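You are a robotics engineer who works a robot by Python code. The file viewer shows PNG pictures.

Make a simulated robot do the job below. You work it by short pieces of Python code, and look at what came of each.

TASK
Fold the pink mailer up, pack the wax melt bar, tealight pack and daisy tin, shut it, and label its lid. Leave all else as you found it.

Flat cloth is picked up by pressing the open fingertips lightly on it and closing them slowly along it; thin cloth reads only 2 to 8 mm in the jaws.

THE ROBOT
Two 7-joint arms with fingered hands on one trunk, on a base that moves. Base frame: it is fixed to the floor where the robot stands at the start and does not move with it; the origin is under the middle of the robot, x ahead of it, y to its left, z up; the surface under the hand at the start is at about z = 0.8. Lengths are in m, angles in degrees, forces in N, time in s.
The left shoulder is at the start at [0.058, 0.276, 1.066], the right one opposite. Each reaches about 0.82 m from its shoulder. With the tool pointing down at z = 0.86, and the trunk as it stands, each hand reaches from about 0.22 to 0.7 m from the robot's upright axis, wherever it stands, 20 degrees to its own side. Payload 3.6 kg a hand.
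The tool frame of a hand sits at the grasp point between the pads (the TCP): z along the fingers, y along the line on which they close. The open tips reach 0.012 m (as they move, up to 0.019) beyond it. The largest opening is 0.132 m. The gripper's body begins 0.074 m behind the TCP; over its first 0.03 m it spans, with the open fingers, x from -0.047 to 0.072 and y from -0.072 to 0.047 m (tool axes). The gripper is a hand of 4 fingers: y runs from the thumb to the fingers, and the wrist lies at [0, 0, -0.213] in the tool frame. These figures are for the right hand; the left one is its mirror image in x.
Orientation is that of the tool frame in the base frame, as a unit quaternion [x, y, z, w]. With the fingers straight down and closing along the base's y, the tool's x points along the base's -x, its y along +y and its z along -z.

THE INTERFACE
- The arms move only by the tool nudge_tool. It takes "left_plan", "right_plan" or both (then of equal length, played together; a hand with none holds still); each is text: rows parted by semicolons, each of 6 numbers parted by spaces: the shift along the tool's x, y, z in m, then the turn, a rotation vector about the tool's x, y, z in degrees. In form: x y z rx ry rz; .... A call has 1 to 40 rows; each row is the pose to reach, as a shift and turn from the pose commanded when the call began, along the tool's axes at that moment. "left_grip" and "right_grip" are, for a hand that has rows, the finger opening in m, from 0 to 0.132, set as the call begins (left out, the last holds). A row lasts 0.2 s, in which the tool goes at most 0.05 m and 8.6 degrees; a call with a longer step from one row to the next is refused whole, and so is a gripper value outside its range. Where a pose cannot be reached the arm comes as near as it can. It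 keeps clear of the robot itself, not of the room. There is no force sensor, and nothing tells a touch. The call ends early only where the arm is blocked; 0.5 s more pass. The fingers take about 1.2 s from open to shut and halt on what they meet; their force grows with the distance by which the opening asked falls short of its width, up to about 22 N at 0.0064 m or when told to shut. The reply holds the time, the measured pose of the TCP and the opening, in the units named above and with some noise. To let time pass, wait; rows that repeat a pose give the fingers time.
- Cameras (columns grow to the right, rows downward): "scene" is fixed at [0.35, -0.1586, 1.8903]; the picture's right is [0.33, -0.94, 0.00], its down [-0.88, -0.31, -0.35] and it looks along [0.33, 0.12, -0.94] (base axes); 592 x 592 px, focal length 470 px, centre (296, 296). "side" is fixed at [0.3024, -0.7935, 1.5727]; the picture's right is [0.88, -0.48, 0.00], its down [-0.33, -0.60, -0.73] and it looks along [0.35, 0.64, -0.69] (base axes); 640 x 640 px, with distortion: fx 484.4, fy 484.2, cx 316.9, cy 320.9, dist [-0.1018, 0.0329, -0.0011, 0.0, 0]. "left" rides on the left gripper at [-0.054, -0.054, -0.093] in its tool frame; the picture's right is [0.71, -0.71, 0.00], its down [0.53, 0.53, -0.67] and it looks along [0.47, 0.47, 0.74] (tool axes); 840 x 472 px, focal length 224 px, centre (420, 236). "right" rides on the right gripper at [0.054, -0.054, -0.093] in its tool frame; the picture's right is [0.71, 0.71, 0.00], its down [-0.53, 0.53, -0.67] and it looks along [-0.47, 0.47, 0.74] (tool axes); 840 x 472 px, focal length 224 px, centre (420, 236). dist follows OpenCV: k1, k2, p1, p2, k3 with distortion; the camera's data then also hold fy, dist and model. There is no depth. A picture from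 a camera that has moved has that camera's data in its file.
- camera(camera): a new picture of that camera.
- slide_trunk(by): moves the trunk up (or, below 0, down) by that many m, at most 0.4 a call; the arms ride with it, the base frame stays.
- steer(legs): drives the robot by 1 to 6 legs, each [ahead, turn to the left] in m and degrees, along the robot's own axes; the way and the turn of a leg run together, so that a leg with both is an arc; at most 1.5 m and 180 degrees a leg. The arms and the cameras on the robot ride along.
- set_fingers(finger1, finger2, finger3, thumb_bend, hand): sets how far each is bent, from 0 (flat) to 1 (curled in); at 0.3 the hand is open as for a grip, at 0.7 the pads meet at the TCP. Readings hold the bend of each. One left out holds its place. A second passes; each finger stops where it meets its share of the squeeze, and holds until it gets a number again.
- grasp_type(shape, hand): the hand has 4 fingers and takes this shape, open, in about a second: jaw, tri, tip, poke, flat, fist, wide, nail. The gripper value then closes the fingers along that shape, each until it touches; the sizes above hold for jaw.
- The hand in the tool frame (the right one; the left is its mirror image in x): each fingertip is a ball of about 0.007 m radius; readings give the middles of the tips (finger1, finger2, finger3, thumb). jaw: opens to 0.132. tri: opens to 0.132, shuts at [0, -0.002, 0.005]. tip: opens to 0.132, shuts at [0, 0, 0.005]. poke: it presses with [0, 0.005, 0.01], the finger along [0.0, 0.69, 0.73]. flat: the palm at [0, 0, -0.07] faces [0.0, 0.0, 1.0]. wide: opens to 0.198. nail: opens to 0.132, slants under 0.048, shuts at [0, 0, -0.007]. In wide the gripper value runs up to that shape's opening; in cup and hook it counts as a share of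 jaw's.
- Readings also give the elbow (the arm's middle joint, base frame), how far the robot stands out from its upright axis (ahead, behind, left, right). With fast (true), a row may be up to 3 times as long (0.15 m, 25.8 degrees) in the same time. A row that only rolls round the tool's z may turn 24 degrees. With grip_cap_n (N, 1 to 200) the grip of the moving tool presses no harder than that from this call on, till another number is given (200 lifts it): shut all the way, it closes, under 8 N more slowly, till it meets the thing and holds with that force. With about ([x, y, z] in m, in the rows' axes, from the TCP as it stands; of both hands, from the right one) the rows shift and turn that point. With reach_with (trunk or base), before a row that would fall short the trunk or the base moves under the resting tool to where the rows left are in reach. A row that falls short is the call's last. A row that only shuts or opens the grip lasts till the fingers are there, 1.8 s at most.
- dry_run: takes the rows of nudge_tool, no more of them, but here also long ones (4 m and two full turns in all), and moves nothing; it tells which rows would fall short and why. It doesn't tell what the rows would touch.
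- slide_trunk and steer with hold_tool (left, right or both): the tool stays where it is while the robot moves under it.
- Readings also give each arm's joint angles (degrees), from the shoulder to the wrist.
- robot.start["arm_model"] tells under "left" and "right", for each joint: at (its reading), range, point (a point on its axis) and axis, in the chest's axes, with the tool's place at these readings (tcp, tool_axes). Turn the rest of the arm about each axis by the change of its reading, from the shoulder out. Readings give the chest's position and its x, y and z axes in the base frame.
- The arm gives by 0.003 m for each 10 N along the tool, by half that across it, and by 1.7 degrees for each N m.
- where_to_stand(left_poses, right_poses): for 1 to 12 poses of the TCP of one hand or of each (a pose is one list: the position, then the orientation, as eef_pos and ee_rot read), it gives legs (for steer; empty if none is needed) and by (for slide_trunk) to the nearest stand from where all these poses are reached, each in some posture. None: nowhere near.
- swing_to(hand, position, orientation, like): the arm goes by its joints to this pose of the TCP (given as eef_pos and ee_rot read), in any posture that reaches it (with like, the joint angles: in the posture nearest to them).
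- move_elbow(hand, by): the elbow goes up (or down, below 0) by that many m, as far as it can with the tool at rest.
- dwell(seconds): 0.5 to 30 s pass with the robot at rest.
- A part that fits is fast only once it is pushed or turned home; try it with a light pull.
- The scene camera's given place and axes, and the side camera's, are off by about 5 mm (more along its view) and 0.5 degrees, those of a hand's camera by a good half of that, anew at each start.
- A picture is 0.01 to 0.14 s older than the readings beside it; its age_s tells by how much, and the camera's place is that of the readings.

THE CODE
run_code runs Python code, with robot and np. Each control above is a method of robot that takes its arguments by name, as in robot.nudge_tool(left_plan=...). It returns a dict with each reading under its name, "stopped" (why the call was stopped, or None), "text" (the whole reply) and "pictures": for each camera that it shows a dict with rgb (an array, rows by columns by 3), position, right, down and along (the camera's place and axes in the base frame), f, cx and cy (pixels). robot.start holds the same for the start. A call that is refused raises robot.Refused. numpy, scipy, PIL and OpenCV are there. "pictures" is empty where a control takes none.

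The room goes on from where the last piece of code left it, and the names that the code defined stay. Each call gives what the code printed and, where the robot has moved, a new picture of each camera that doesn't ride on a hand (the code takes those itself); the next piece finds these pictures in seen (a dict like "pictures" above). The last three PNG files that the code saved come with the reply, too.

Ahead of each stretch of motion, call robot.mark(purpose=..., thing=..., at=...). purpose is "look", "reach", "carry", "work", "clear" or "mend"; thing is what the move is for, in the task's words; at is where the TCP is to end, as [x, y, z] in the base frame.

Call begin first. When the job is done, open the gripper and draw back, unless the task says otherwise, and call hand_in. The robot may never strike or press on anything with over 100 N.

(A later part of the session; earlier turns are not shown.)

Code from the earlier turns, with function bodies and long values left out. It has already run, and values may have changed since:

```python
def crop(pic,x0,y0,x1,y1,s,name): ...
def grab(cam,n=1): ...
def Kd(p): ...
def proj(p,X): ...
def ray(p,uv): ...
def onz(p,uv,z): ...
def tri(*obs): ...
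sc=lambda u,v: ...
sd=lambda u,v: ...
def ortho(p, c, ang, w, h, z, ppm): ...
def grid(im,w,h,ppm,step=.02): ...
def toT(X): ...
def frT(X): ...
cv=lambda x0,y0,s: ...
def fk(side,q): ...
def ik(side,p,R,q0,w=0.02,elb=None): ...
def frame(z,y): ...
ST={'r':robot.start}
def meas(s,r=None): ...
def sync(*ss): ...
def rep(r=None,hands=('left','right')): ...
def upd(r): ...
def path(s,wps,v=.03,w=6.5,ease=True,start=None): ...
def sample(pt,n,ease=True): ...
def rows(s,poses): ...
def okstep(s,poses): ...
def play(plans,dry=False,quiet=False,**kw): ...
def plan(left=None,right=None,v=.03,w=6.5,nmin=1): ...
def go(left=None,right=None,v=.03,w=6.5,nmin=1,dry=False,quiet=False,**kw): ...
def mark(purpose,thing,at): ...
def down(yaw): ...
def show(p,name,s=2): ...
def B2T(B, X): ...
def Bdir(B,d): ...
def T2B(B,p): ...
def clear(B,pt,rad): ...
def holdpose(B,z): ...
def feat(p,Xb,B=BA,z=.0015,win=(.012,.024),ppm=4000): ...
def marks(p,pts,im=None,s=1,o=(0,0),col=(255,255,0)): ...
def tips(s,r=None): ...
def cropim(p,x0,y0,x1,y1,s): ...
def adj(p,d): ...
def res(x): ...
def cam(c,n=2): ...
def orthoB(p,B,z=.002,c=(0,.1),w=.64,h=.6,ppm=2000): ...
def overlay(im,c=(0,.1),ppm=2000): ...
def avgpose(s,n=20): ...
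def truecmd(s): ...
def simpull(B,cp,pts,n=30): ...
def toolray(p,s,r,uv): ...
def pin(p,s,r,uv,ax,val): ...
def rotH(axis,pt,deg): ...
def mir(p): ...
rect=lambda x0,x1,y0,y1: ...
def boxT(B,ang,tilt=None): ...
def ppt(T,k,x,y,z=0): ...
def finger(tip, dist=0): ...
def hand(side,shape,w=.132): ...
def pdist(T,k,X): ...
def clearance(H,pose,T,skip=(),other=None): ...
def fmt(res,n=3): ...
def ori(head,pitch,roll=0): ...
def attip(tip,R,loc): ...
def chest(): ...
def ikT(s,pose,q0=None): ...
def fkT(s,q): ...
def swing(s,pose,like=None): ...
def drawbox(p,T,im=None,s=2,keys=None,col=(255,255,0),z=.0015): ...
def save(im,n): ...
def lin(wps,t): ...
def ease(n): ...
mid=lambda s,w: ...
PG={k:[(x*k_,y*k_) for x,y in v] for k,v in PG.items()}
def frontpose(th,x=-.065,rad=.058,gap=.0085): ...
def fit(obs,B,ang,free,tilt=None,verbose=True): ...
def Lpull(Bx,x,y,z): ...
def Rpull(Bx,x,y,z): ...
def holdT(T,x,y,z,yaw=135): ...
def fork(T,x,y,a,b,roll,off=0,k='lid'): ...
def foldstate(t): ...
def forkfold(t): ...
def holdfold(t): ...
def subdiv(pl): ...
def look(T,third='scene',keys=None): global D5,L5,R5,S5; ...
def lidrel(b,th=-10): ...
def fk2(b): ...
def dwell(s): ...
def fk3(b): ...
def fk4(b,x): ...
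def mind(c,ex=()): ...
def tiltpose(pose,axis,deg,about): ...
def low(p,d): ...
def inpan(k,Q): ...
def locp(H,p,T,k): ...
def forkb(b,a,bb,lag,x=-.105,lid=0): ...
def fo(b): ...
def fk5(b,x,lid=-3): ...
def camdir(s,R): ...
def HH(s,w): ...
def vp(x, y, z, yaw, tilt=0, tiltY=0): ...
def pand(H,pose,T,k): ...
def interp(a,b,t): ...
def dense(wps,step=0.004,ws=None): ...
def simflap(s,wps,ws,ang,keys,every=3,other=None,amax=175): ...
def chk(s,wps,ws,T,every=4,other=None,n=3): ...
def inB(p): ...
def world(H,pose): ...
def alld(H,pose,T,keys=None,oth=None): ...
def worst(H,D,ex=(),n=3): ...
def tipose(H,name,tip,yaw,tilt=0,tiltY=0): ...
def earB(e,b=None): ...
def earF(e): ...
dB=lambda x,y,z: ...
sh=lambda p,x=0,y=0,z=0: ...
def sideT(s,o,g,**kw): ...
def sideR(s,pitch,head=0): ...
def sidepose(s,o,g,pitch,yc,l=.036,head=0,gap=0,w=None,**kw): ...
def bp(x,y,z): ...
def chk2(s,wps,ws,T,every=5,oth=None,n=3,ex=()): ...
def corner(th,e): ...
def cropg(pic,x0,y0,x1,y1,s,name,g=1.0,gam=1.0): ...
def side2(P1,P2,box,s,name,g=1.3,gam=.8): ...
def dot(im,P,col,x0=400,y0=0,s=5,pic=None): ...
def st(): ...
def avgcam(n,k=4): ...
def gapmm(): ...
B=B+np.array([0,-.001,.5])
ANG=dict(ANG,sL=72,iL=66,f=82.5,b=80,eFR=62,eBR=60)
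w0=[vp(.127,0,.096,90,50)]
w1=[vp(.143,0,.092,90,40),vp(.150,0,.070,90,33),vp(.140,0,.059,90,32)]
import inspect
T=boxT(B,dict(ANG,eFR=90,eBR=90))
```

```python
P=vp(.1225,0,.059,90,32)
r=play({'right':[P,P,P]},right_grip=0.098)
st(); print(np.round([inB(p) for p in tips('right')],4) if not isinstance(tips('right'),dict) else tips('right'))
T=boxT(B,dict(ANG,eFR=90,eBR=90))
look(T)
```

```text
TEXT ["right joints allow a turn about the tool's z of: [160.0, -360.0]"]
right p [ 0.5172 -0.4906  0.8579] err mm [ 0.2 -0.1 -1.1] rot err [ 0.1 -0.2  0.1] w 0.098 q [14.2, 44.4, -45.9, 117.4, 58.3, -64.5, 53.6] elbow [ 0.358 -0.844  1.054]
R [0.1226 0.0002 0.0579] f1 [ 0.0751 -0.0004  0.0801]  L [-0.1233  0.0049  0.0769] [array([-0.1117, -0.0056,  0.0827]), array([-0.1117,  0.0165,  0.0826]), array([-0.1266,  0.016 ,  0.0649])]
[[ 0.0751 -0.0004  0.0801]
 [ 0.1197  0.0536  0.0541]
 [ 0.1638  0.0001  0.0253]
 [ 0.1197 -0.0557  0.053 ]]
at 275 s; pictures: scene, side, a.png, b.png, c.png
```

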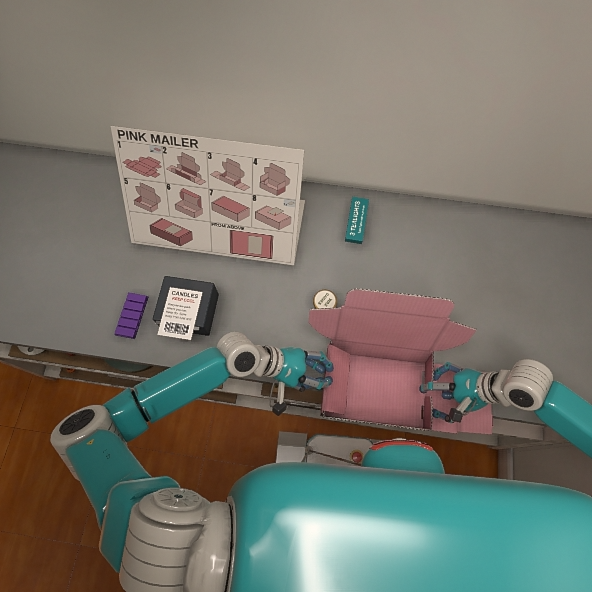

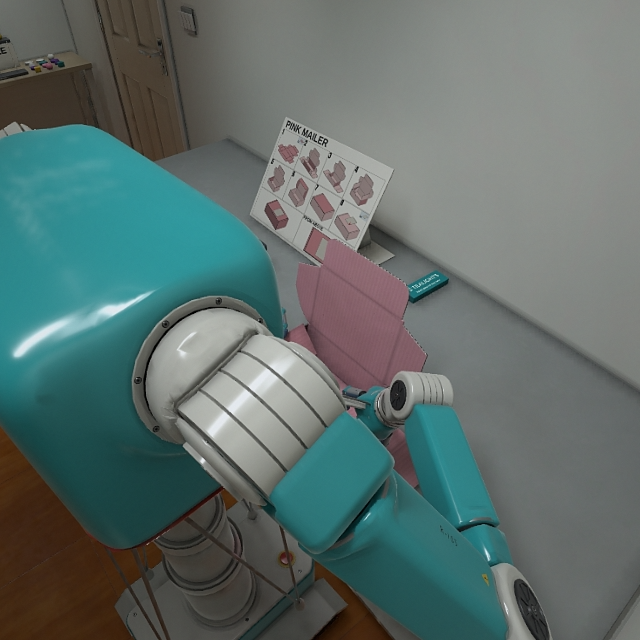

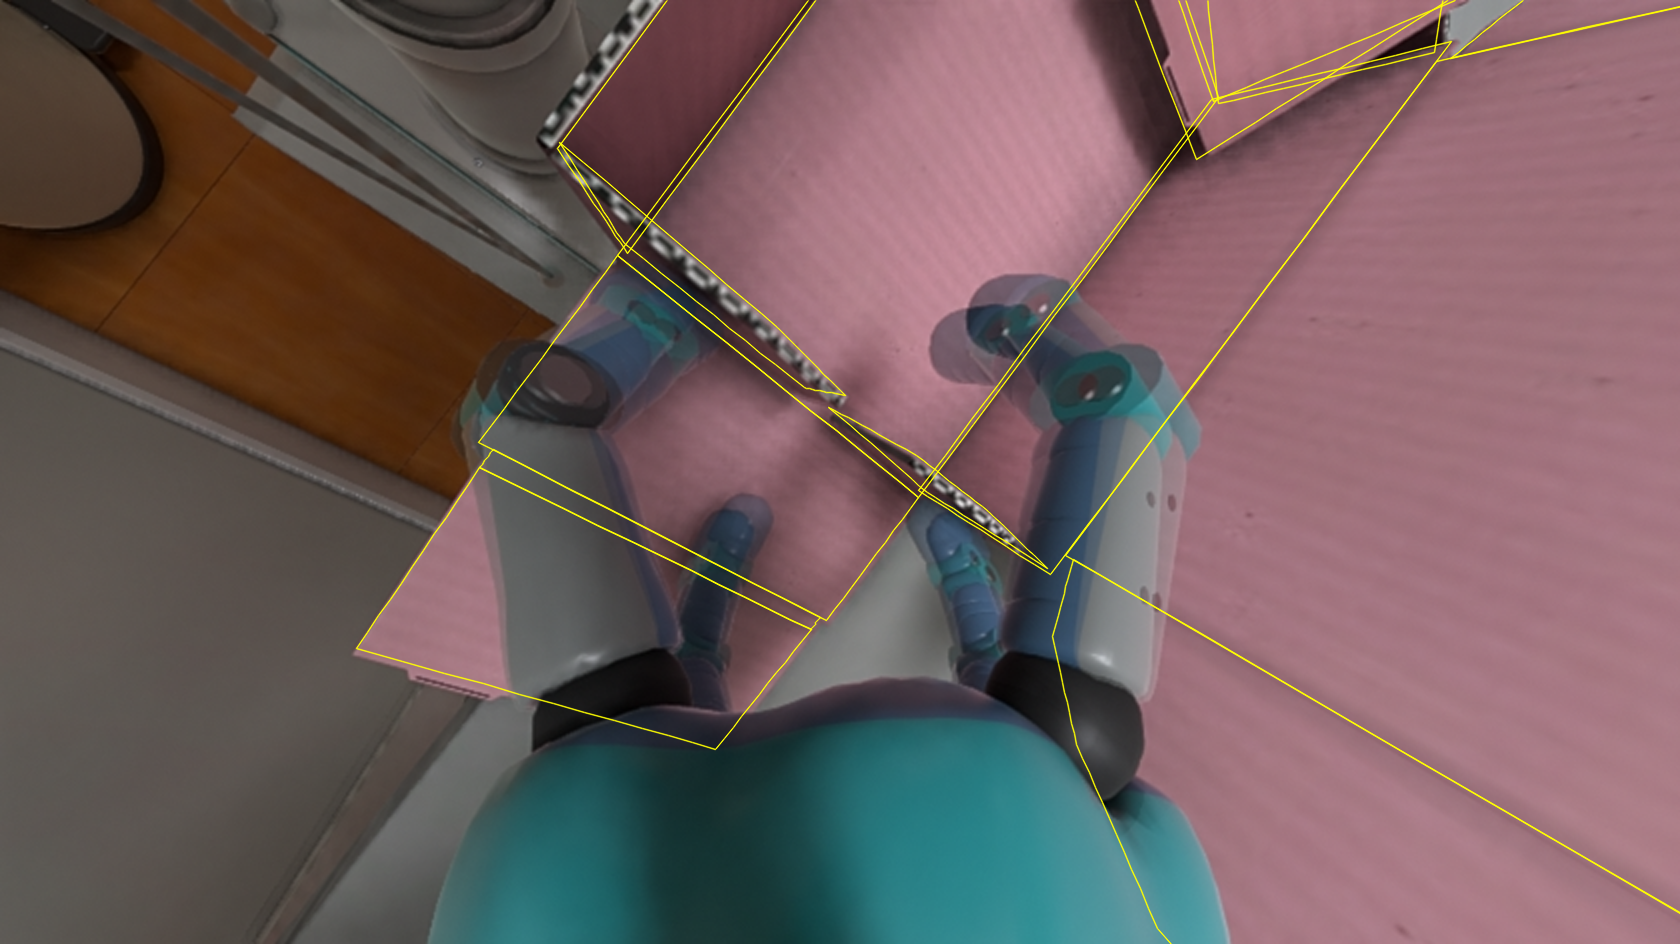

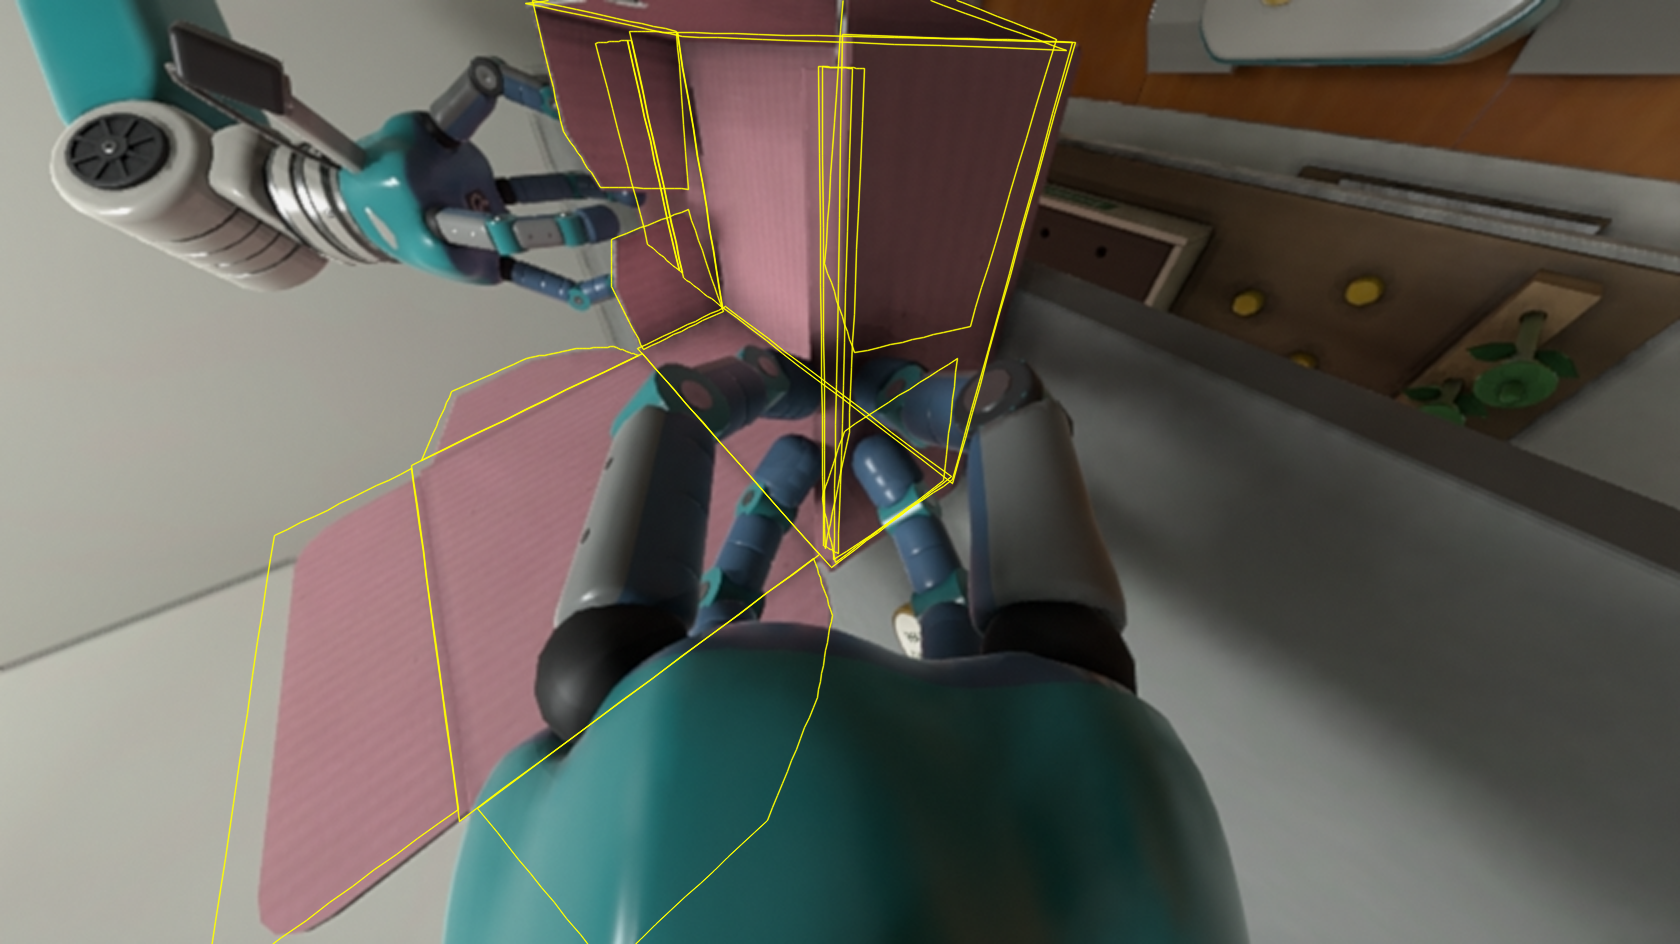

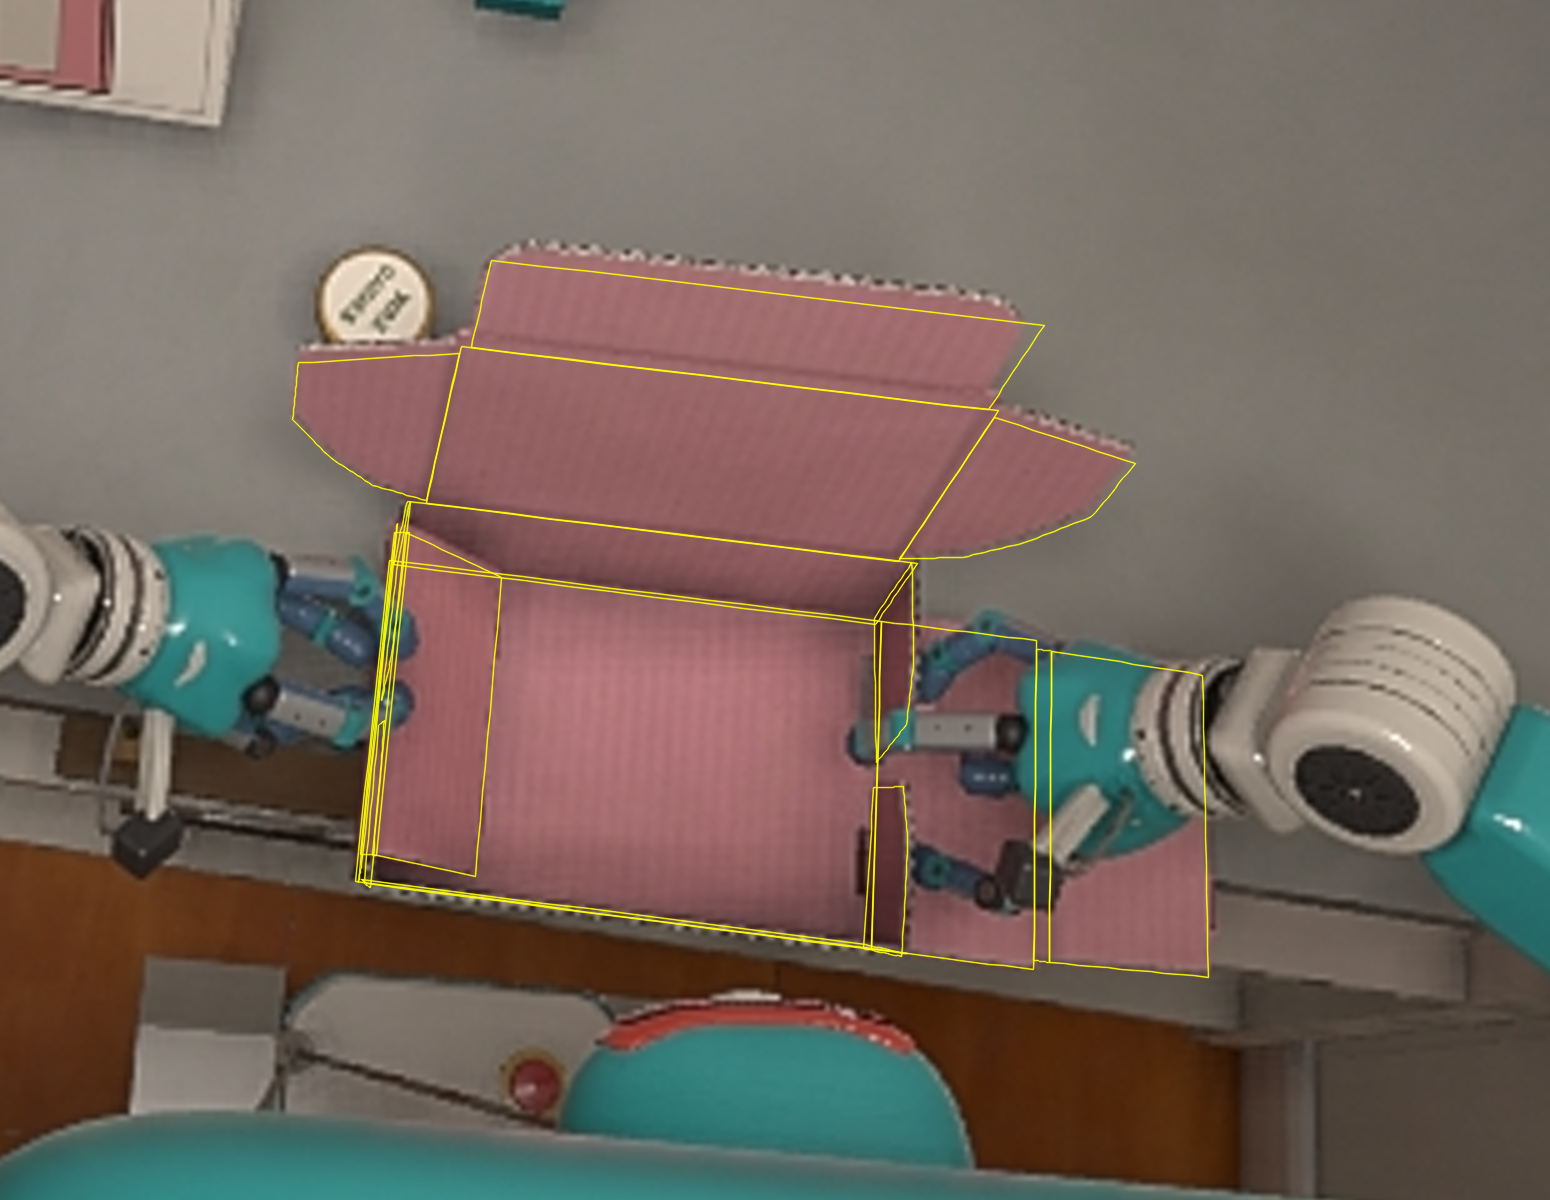

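```python
dwell(0.5)
st(); print(np.round([inB(p) for p in tips('right')],4))
print(ST['r']['text'][:1500])
T=boxT(B,dict(ANG,eFR=90,eBR=90))
look(T)
```

```text
R [0.1223 0.0004 0.0576] f1 [0.0788 0.0003 0.078 ]  L [-0.1232  0.0049  0.0769] [array([-0.1116, -0.0053,  0.082 ]), array([-0.1116,  0.0165,  0.0826]), array([-0.1265,  0.016 ,  0.0649])]
[[ 0.0788  0.0003  0.078 ]
 [ 0.1186  0.0478  0.0523]
 [ 0.1588  0.0008  0.0276]
 [ 0.1187 -0.0495  0.0525]]
clock: 275.6
left_eef_pos: [0.5515, -0.1467, 0.8769]
left_ee_rot: [0.781, 0.443, -0.114, 0.426]
left_gripper_width: 0.0183
left_shape: jaw
left_bend: [0.65, 0.64, 0.64, 0.64]
left_fingertips: [[-0.0152, 0.0002, 0.0057], [-0.0005, 0.0163, 0.0061], [0.0159, -0.0001, 0.0051], [0.0007, -0.0159, 0.0047]]
left_joint angles: [18.4, 46.9, -51.7, 108.9, 84.9, -43.9, -12.5]
left_elbow: [0.2798, 0.1845, 1.0711]
right_eef_pos: [0.598, -0.3878, 0.8576]
right_ee_rot: [0.605, 0.747, 0.175, -0.213]
right_gripper_width: 0.0843
right_shape: jaw
right_bend: [0.46, 0.46, 0.45, 0.45]
right_fingertips: [[0.0477, 0.0, 0.0058], [0.0003, 0.0474, 0.0066], [-0.0468, 0.0003, 0.0061], [0.0004, -0.0499, 0.0061]]
right_joint angles: [14.2, 44.4, -45.9, 117.3, 58.2, -64.4, 53.6]
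right_elbow: [0.5016, -0.7623, 1.0555]
trunk travel left (down, up): [-0.556, 0.119]
robot x, y, heading: [0.2749, -0.3257, 14.5]
stands out: [0.37, 0.26, 0.564, 0.556]
chest position: [0.273, -0.3243, 1.2787]
chest axes: [[0.9684, 0.2496, -0.0036], [-0.2496, 0.9684, 0.0], [0.0035, 0.0009, 1.0]]
at 276 s; pictures: scene, side, a.png, b.png, c.png
```

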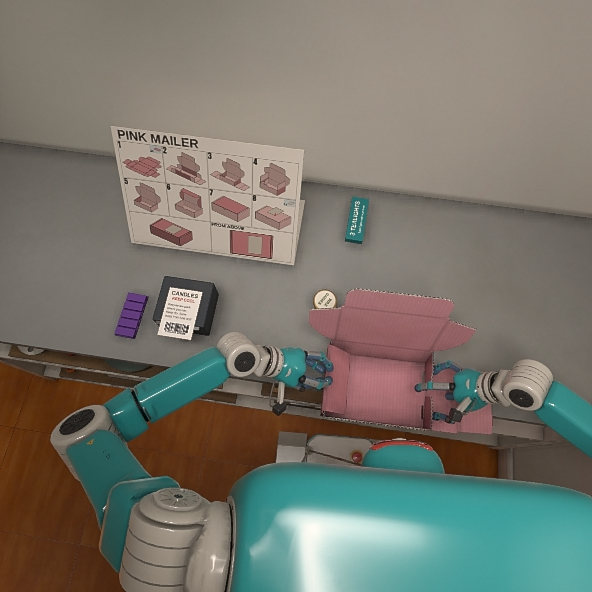

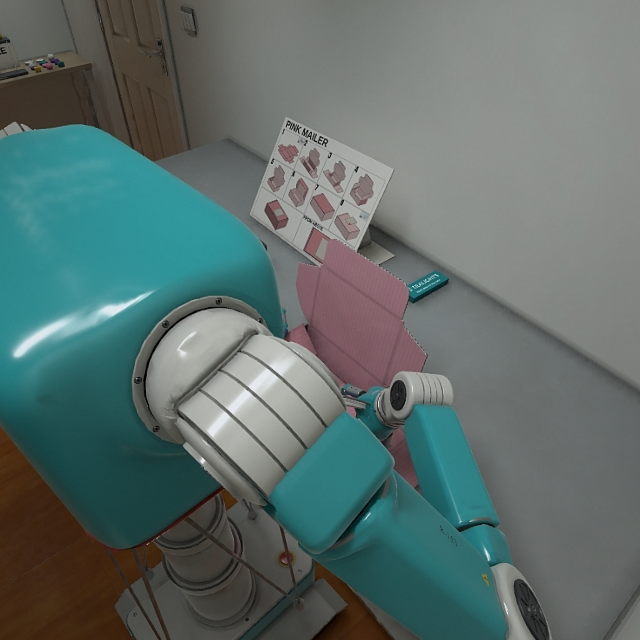

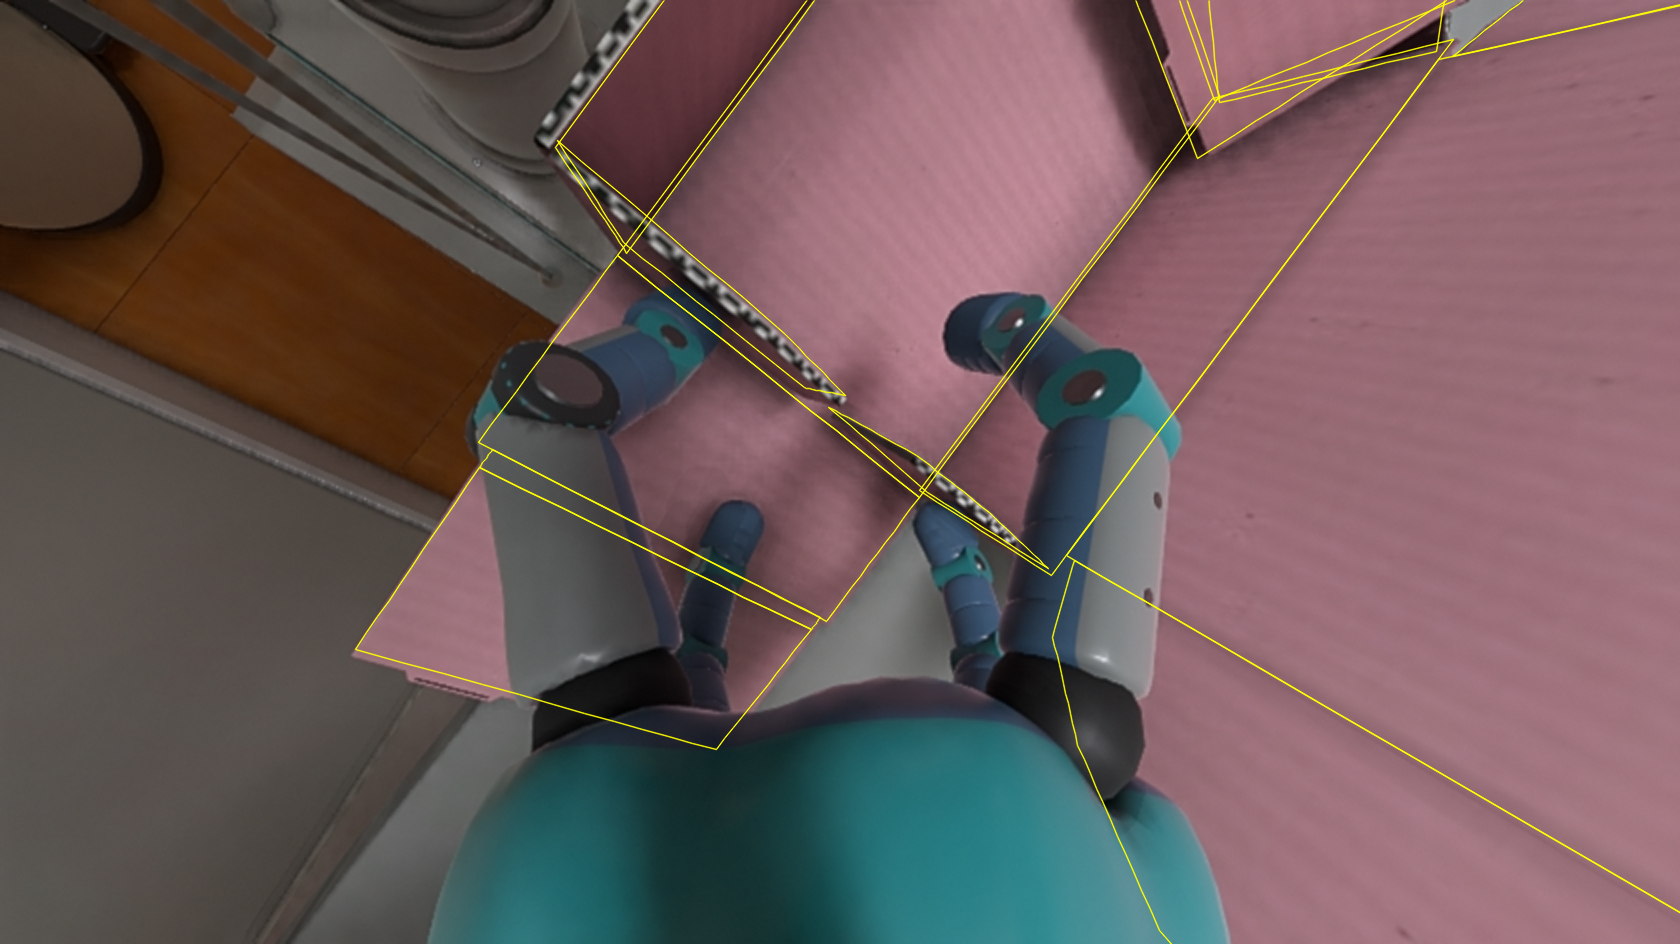

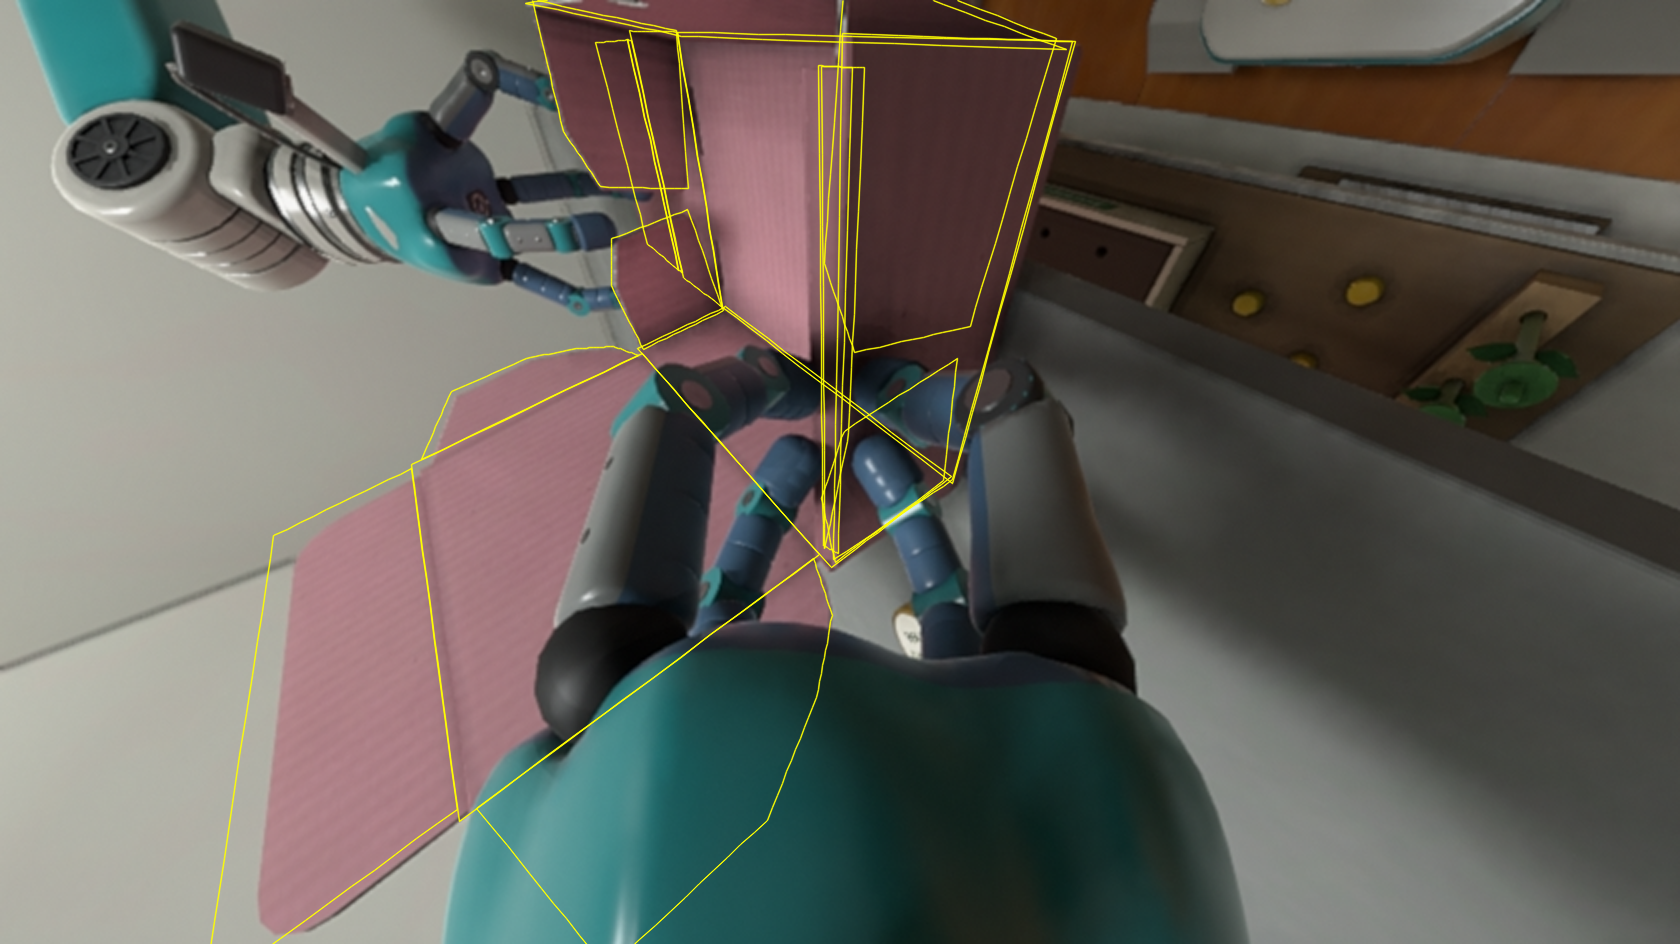

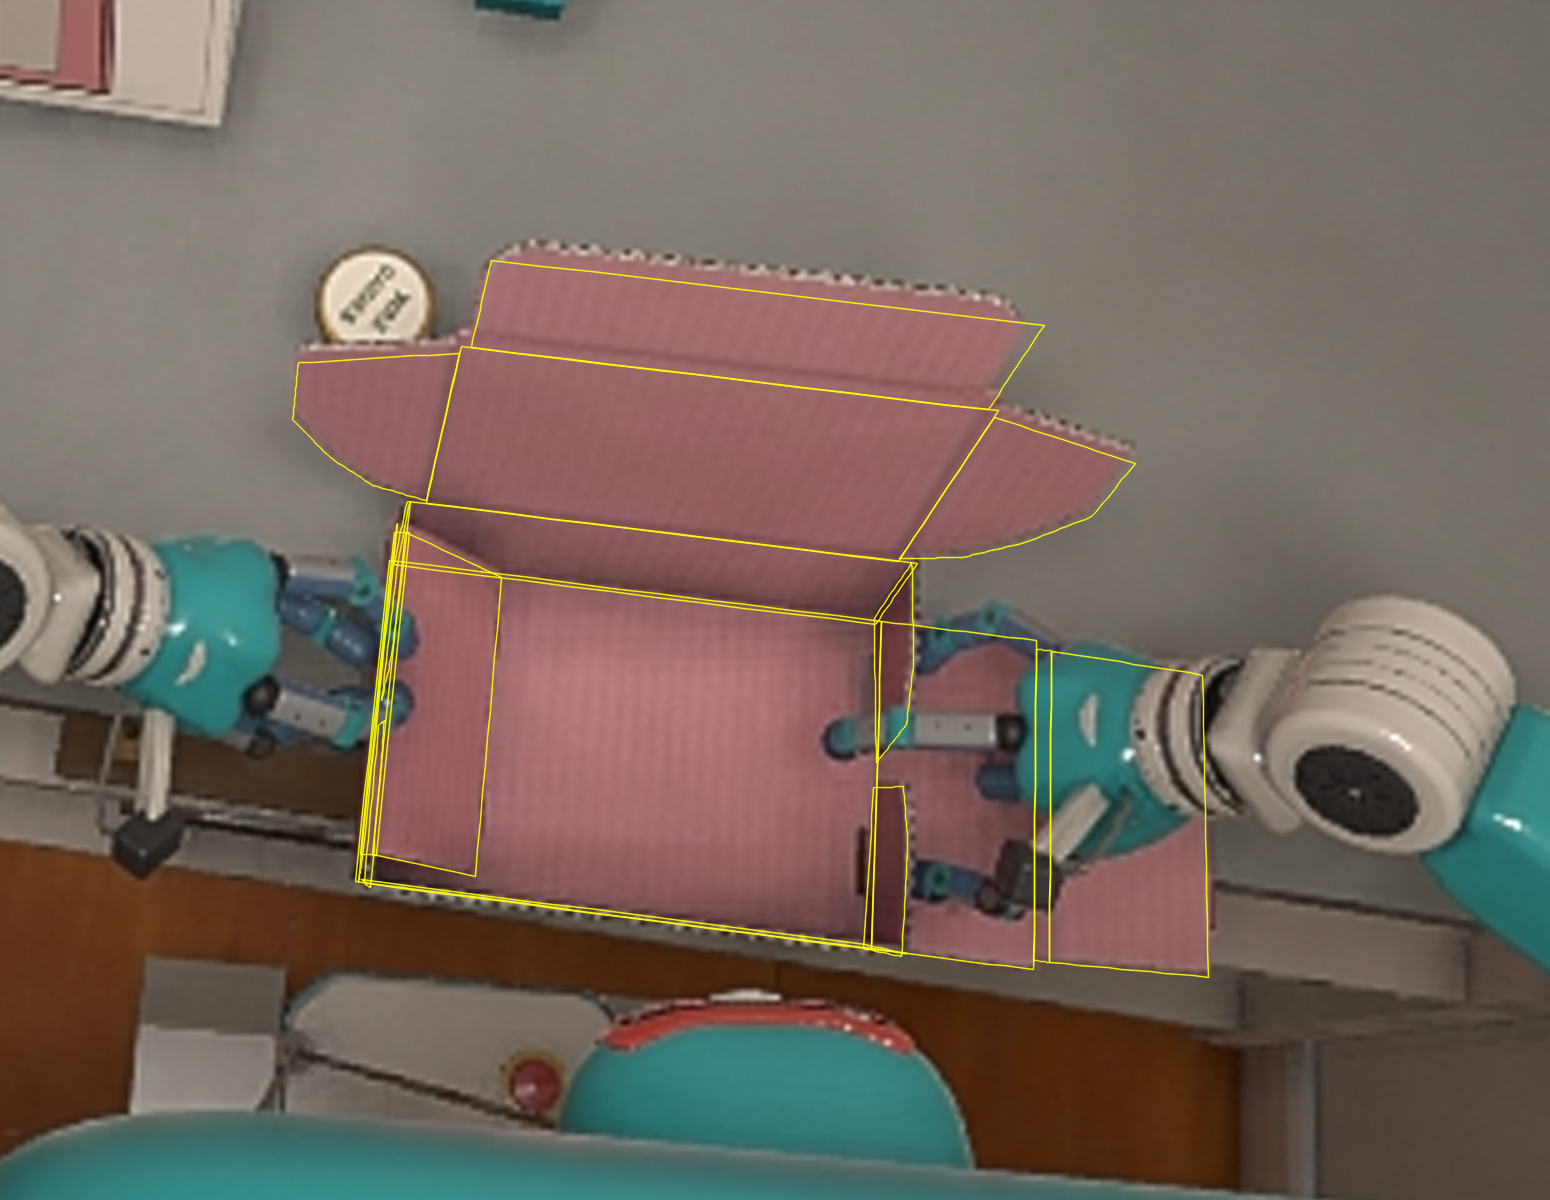

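```python
import types
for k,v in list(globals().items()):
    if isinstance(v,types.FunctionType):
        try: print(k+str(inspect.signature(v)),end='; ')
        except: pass
print()
H=HH('right',0.118)
print(type(H), (H.keys() if isinstance(H,dict) else [np.shape(x) for x in H] if isinstance(H,tuple) else len(H)))
q0=ST['r']['right_joint angles']
for t in (32,45,55,65,73,80):
    for ty in (0,):
        print(t, ikT('right',vp(.10,0,.05,90,t,ty),q0))
```

```text
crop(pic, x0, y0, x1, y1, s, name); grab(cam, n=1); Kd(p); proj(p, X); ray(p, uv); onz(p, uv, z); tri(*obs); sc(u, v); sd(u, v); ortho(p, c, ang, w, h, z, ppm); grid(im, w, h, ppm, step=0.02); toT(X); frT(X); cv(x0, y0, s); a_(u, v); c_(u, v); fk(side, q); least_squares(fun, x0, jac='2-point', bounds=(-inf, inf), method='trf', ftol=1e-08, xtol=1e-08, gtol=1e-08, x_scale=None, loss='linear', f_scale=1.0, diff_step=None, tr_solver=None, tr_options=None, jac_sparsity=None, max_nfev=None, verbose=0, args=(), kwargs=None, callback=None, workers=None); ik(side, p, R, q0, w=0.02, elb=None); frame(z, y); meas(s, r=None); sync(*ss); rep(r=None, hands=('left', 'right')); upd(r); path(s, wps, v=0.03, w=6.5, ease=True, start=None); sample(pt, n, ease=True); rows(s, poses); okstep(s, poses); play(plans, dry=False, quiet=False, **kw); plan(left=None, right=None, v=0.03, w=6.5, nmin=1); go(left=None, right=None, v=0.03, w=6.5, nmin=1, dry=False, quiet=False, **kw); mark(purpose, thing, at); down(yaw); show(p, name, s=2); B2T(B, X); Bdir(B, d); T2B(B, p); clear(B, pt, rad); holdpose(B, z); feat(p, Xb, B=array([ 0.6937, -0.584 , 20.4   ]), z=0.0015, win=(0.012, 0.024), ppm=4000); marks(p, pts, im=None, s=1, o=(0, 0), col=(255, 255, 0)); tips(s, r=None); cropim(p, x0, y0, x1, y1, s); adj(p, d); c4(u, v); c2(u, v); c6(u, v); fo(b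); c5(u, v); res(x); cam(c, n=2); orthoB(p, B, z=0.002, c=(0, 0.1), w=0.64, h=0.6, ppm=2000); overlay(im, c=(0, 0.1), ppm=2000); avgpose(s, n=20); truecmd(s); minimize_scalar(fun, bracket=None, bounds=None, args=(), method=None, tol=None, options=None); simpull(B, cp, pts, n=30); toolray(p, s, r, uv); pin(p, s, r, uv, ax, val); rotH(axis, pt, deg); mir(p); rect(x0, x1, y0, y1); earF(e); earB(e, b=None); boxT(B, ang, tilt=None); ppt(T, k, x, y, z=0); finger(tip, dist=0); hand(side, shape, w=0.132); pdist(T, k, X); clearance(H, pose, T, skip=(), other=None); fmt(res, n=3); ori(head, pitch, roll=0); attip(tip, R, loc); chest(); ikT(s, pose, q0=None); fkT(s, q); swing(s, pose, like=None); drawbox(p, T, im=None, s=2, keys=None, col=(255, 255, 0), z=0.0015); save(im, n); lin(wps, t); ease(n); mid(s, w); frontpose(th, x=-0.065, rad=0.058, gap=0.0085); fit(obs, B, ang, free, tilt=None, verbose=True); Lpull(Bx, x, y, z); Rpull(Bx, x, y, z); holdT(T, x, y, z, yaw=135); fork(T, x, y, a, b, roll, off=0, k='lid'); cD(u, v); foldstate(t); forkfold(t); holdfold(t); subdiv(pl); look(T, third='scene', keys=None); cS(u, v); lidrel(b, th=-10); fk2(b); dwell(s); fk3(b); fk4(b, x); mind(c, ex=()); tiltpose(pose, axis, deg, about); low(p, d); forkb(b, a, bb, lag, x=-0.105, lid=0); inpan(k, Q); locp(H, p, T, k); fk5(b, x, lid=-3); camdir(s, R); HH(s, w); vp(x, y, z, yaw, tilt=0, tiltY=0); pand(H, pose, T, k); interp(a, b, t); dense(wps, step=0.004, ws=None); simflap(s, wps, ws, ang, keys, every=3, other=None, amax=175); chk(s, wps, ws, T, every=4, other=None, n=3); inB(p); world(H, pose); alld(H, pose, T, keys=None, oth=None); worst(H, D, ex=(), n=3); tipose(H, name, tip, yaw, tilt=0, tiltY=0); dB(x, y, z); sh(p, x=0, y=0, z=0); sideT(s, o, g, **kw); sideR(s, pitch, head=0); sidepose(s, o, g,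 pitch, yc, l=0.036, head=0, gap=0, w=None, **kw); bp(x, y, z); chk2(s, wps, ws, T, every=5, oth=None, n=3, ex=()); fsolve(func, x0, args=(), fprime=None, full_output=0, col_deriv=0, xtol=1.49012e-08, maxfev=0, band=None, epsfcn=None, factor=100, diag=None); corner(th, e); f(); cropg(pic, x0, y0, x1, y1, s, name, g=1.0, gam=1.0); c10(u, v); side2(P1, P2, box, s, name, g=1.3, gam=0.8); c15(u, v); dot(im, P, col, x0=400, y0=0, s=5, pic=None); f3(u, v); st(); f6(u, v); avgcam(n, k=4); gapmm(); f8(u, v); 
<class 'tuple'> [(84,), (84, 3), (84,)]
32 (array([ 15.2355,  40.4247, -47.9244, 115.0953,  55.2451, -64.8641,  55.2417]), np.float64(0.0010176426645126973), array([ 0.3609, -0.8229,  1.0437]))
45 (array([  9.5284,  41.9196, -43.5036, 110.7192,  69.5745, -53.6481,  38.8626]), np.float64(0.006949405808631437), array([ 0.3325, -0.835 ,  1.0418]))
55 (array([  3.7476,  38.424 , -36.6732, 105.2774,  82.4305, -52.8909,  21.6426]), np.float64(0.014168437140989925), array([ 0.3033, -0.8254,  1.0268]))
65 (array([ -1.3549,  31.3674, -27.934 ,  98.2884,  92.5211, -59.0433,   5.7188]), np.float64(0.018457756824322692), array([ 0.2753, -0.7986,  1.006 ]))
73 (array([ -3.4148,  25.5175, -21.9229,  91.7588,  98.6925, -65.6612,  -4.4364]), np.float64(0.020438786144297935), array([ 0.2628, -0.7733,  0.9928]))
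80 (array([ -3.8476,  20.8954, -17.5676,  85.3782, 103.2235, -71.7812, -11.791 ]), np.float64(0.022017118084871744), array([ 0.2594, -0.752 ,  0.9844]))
at 276 s; pictures: none, as the robot has not moved
```

```python
am=robot.start['arm_model']['right']
print([ (j['range']) for j in am['joints']] if 'joints' in am else am.keys())
H=HH('right',0.132)
np.set_printoptions(linewidth=200,suppress=True)
for n,p,r_ in zip(*H): print(n,np.round(p,4),round(r_,4))
import dis
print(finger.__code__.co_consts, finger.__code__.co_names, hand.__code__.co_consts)
```

```text
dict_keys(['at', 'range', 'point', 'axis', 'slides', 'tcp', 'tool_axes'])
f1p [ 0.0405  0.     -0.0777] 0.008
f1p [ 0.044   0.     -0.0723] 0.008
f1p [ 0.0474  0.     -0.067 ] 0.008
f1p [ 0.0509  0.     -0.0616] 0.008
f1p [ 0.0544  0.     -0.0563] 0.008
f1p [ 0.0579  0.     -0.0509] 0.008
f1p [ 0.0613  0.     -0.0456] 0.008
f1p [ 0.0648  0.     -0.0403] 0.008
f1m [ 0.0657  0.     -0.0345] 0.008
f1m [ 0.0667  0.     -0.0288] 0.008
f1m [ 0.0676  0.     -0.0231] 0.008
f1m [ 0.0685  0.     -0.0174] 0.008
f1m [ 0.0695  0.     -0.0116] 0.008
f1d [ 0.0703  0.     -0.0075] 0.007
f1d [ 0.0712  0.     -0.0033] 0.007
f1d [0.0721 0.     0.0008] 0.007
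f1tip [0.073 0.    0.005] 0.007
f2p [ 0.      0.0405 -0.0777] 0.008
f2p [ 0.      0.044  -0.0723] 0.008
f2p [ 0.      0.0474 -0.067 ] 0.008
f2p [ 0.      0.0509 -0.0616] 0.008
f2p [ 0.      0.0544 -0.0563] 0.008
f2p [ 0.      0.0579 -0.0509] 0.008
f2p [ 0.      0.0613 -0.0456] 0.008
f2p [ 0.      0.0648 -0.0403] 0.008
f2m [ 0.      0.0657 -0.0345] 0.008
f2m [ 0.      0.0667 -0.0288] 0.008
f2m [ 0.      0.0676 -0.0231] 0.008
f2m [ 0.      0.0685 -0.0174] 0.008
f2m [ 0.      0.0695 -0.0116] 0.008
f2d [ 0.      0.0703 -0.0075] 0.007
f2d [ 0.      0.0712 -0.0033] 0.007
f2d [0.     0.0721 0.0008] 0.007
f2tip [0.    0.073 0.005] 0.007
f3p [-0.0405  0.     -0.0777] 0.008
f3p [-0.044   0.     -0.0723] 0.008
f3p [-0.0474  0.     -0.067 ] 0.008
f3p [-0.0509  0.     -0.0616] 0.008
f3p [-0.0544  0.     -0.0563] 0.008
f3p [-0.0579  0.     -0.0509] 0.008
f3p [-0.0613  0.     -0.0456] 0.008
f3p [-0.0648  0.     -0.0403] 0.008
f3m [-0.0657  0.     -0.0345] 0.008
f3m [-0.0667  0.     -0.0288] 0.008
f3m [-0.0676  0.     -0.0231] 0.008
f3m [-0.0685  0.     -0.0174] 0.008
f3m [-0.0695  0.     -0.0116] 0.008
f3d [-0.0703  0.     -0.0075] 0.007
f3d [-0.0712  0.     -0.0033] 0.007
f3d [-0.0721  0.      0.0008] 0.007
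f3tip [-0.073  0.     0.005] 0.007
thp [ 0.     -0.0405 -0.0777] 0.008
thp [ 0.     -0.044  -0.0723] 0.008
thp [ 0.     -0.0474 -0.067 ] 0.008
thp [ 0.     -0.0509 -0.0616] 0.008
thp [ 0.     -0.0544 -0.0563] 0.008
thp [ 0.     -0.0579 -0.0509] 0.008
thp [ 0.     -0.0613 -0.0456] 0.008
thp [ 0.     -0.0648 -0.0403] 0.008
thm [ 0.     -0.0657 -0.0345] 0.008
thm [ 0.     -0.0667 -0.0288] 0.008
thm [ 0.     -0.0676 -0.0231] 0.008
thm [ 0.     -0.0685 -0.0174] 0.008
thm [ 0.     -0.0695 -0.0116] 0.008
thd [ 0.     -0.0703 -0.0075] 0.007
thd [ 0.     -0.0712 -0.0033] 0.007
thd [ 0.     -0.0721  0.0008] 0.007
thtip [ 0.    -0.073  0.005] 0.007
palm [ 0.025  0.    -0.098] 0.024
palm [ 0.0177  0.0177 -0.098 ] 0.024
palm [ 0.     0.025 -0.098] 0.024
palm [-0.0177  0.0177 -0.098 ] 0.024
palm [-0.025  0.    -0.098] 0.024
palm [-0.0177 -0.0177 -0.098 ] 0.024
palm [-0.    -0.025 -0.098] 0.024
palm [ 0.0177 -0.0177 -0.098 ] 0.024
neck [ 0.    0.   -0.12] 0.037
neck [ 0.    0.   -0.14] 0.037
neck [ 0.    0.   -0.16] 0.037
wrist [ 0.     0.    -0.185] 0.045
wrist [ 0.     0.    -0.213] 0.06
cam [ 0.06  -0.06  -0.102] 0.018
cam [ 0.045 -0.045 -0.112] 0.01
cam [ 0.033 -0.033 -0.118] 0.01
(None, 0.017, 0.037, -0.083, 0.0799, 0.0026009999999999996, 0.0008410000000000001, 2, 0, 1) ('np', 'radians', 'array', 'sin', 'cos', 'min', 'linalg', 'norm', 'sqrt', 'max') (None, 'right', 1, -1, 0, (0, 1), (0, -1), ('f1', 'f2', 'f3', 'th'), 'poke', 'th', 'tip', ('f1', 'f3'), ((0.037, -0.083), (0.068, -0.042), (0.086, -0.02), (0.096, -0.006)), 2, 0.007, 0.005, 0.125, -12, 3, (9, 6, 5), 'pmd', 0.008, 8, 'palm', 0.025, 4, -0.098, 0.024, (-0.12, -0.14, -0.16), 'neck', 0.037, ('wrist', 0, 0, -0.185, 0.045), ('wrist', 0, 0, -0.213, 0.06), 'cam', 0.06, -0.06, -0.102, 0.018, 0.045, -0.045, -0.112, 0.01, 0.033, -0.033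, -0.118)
at 276 s; pictures: none, as the robot has not moved
```

```python
def HC(s,spec):
    # spec: finger -> (r,z,distal angle outward deg)
    H0=HH(s,0.1); names=[];P=[];Rr=[]
    sg=1 if s=='right' else -1
    dirs={'f1':(sg,0),'f2':(0,1),'f3':(-sg,0),'th':(0,-1)}
    for k,(r,z,da) in spec.items():
        tip=np.array([r,z]); a=np.radians(da)
        dip=tip-0.017*np.array([np.sin(a),np.cos(a)])
        b=np.array([0.037,-0.083]); d=dip-b; L=min(np.linalg.norm(d),0.0799)
        x=(L*L+0.051**2-0.029**2)/(2*L); hh=np.sqrt(max(0.051**2-x*x,0)); e=d/np.linalg.norm(d)
        pip=b+e*x+np.array([e[1],-e[0]])*hh
        for (A,Bb,n,nm,rad) in ((b,pip,8,'p',.008),(pip,dip,5,'m',.008),(dip,tip,4,'d',.007)):
            for i in range(1,n+1):
                q=A+(Bb-A)*i/n
                names.append(k+(nm if not(nm=='d' and i==n) else 'tip')); P.append([dirs[k][0]*q[0],dirs[k][1]*q[0],q[1]]); Rr.append(rad)
    for n,p,r_ in zip(*H0):
        if n[:2] not in ('f1','f2','f3','th'): names.append(n);P.append(p);Rr.append(r_)
    return (np.array(names),np.array(P),np.array(Rr))
print(np.round(PG['wR'],4)); print(np.round(PG['eBR'],4))
ANG.update(f=81,b=79,eFR=88,eBR=88)
T=boxT(B,ANG)
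for tilt in (40,48,55):
  for X,h in ((0.135,0.05),(0.11,0.05),(0.104,0.05),(0.098,0.05)):
    H=HC('right',{'f1':(.073,.005,12),'f2':(.102,-.014,38),'th':(.102,-.014,38),'f3':(.045,.005,0)})
    p=vp(X,0,h,90,tilt)
    D=alld(H,p,T)
    W=world(H,p)
    print(tilt,X,worst(H,D,n=5), np.round(inB(W[list(H[0]).index('f2tip')]),3),np.round(inB(W[list(H[0]).index('f3tip')]),3))
```

```text
[[0.1041 0.1477]
 [0.1288 0.1566]
 [0.1486 0.1784]
 [0.1665 0.2101]
 [0.1665 0.2606]
 [0.1041 0.2844]]
[[0.1125 0.0773]
 [0.1823 0.0773]
 [0.1823 0.1278]
 [0.1586 0.1407]
 [0.1125 0.1417]]
40 0.135 [(7, 'f3tip', 'oR'), (10, 'f3tip', 'table'), (16, 'f2m', 'wR'), (17, 'f3tip', 'sR'), (22, 'f3d', 'iR')] [0.144 0.102 0.061] [ 0.166 -0.     0.017]
40 0.11 [(-2, 'f2m', 'wR'), (6, 'f2d', 'eBR'), (6, 'f2m', 'b'), (7, 'f3tip', 'oR'), (7, 'thm', 'eFR')] [0.119 0.102 0.061] [ 0.141 -0.     0.017]
40 0.104 [(-5, 'f2m', 'wR'), (1, 'f2m', 'b'), (1, 'f2m', 'eBR'), (2, 'thm', 'eFR'), (2, 'thm', 'f')] [0.113 0.102 0.061] [ 0.135 -0.     0.017]
40 0.098 [(-6, 'f2m', 'wR'), (-4, 'f2m', 'b'), (-3, 'f2m', 'eBR'), (-2, 'thm', 'f'), (-1, 'thm', 'eFR')] [0.107 0.102 0.061] [ 0.129 -0.     0.017]
48 0.135 [(3, 'f3tip', 'oR'), (6, 'f3tip', 'table'), (16, 'f3m', 'sR'), (17, 'f3m', 'iR'), (20, 'f2m', 'wR')] [0.145 0.102 0.059] [ 0.161 -0.     0.013]
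48 0.11 [(3, 'f2m', 'wR'), (3, 'f3tip', 'oR'), (6, 'f3tip', 'table'), (8, 'f2d', 'b'), (8, 'f2d', 'eBR')] [0.12  0.102 0.059] [ 0.136 -0.     0.013]
48 0.104 [(-1, 'f2m', 'wR'), (3, 'f2m', 'b'), (3, 'f2m', 'eBR'), (3, 'f3tip', 'oR'), (4, 'thm', 'eFR')] [0.114 0.102 0.059] [ 0.13  -0.     0.013]
48 0.098 [(-3, 'f2m', 'wR'), (-2, 'f2m', 'b'), (-2, 'f2m', 'eBR'), (0, 'thm', 'eFR'), (0, 'thm', 'f')] [0.108 0.102 0.059] [0.124 0.    0.013]
55 0.135 [(0, 'f3tip', 'oR'), (3, 'f3tip', 'table'), (11, 'f3m', 'iR'), (11, 'f3m', 'sR'), (23, 'f2m', 'wR')] [0.146 0.102 0.058] [ 0.157 -0.     0.01 ]
55 0.11 [(0, 'f3tip', 'oR'), (3, 'f3tip', 'table'), (7, 'f2m', 'wR'), (10, 'f2d', 'b'), (10, 'f2d', 'eBR')] [0.121 0.102 0.058] [ 0.132 -0.     0.01 ]
55 0.104 [(0, 'f3tip', 'oR'), (3, 'f3tip', 'table'), (4, 'f2m', 'wR'), (5, 'f2d', 'b'), (5, 'f2d', 'eBR')] [0.115 0.102 0.058] [ 0.126 -0.     0.01 ]
55 0.098 [(0, 'f2m', 'b'), (0, 'f2m', 'eBR'), (0, 'f3tip', 'oR'), (1, 'f2m', 'wR'), (1, 'f3tip', 'base')] [0.109 0.102 0.058] [0.12 0.   0.01]
at 276 s; pictures: none, as the robot has not moved
```

```python
P=vp(.129,0,.055,90,52)
mark('reach','pink mailer: long walls, from outside',vp(.105,0,.054,90,52)[0])
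r=go(right=[vp(.128,0,.058,90,40),P],v=0.01,w=6,nmin=3)
r=robot.set_fingers(finger2=0.05,thumb_bend=0.05,hand='right'); upd(r)
print(ST['r']['right_bend'],ST['r']['right_fingertips'])
st(); print(np.round([inB(p) for p in tips('right')],4))
T=boxT(B,ANG)
look(T)
```

```text
TEXT ["right joints allow a turn about the tool's z of: [150.0, -190.0]"]
right p [ 0.5175 -0.4974  0.8535] err mm [ 0.4 -0.5 -1.5] rot err [-0.1  0.1  0.1] w 0.0952 q [6.1, 46.3, -40.1, 108.1, 85.3, -49.7, 23.9] elbow [ 0.319 -0.859  1.055]
[0.41, 0.08, 0.42, 0.12] [[0.0537, 0.0004, 0.0053], [0.0005, 0.0939, -0.0089], [-0.0531, -0.0002, 0.0048], [-0.0003, -0.0965, -0.0112]]
R [ 0.1287 -0.0009  0.054 ] f1 [ 0.0913 -0.0006  0.0929]  L [-0.1237  0.005   0.0769] [array([-0.1117, -0.0057,  0.0833]), array([-0.1134,  0.0168,  0.0828]), array([-0.127 ,  0.0161,  0.0649])]
[[ 0.0913 -0.0006  0.0929]
 [ 0.1349  0.0931  0.0597]
 [ 0.1578 -0.001   0.0093]
 [ 0.1381 -0.0973  0.0609]]
at 279 s; pictures: scene, side, a.png, b.png, c.png
```

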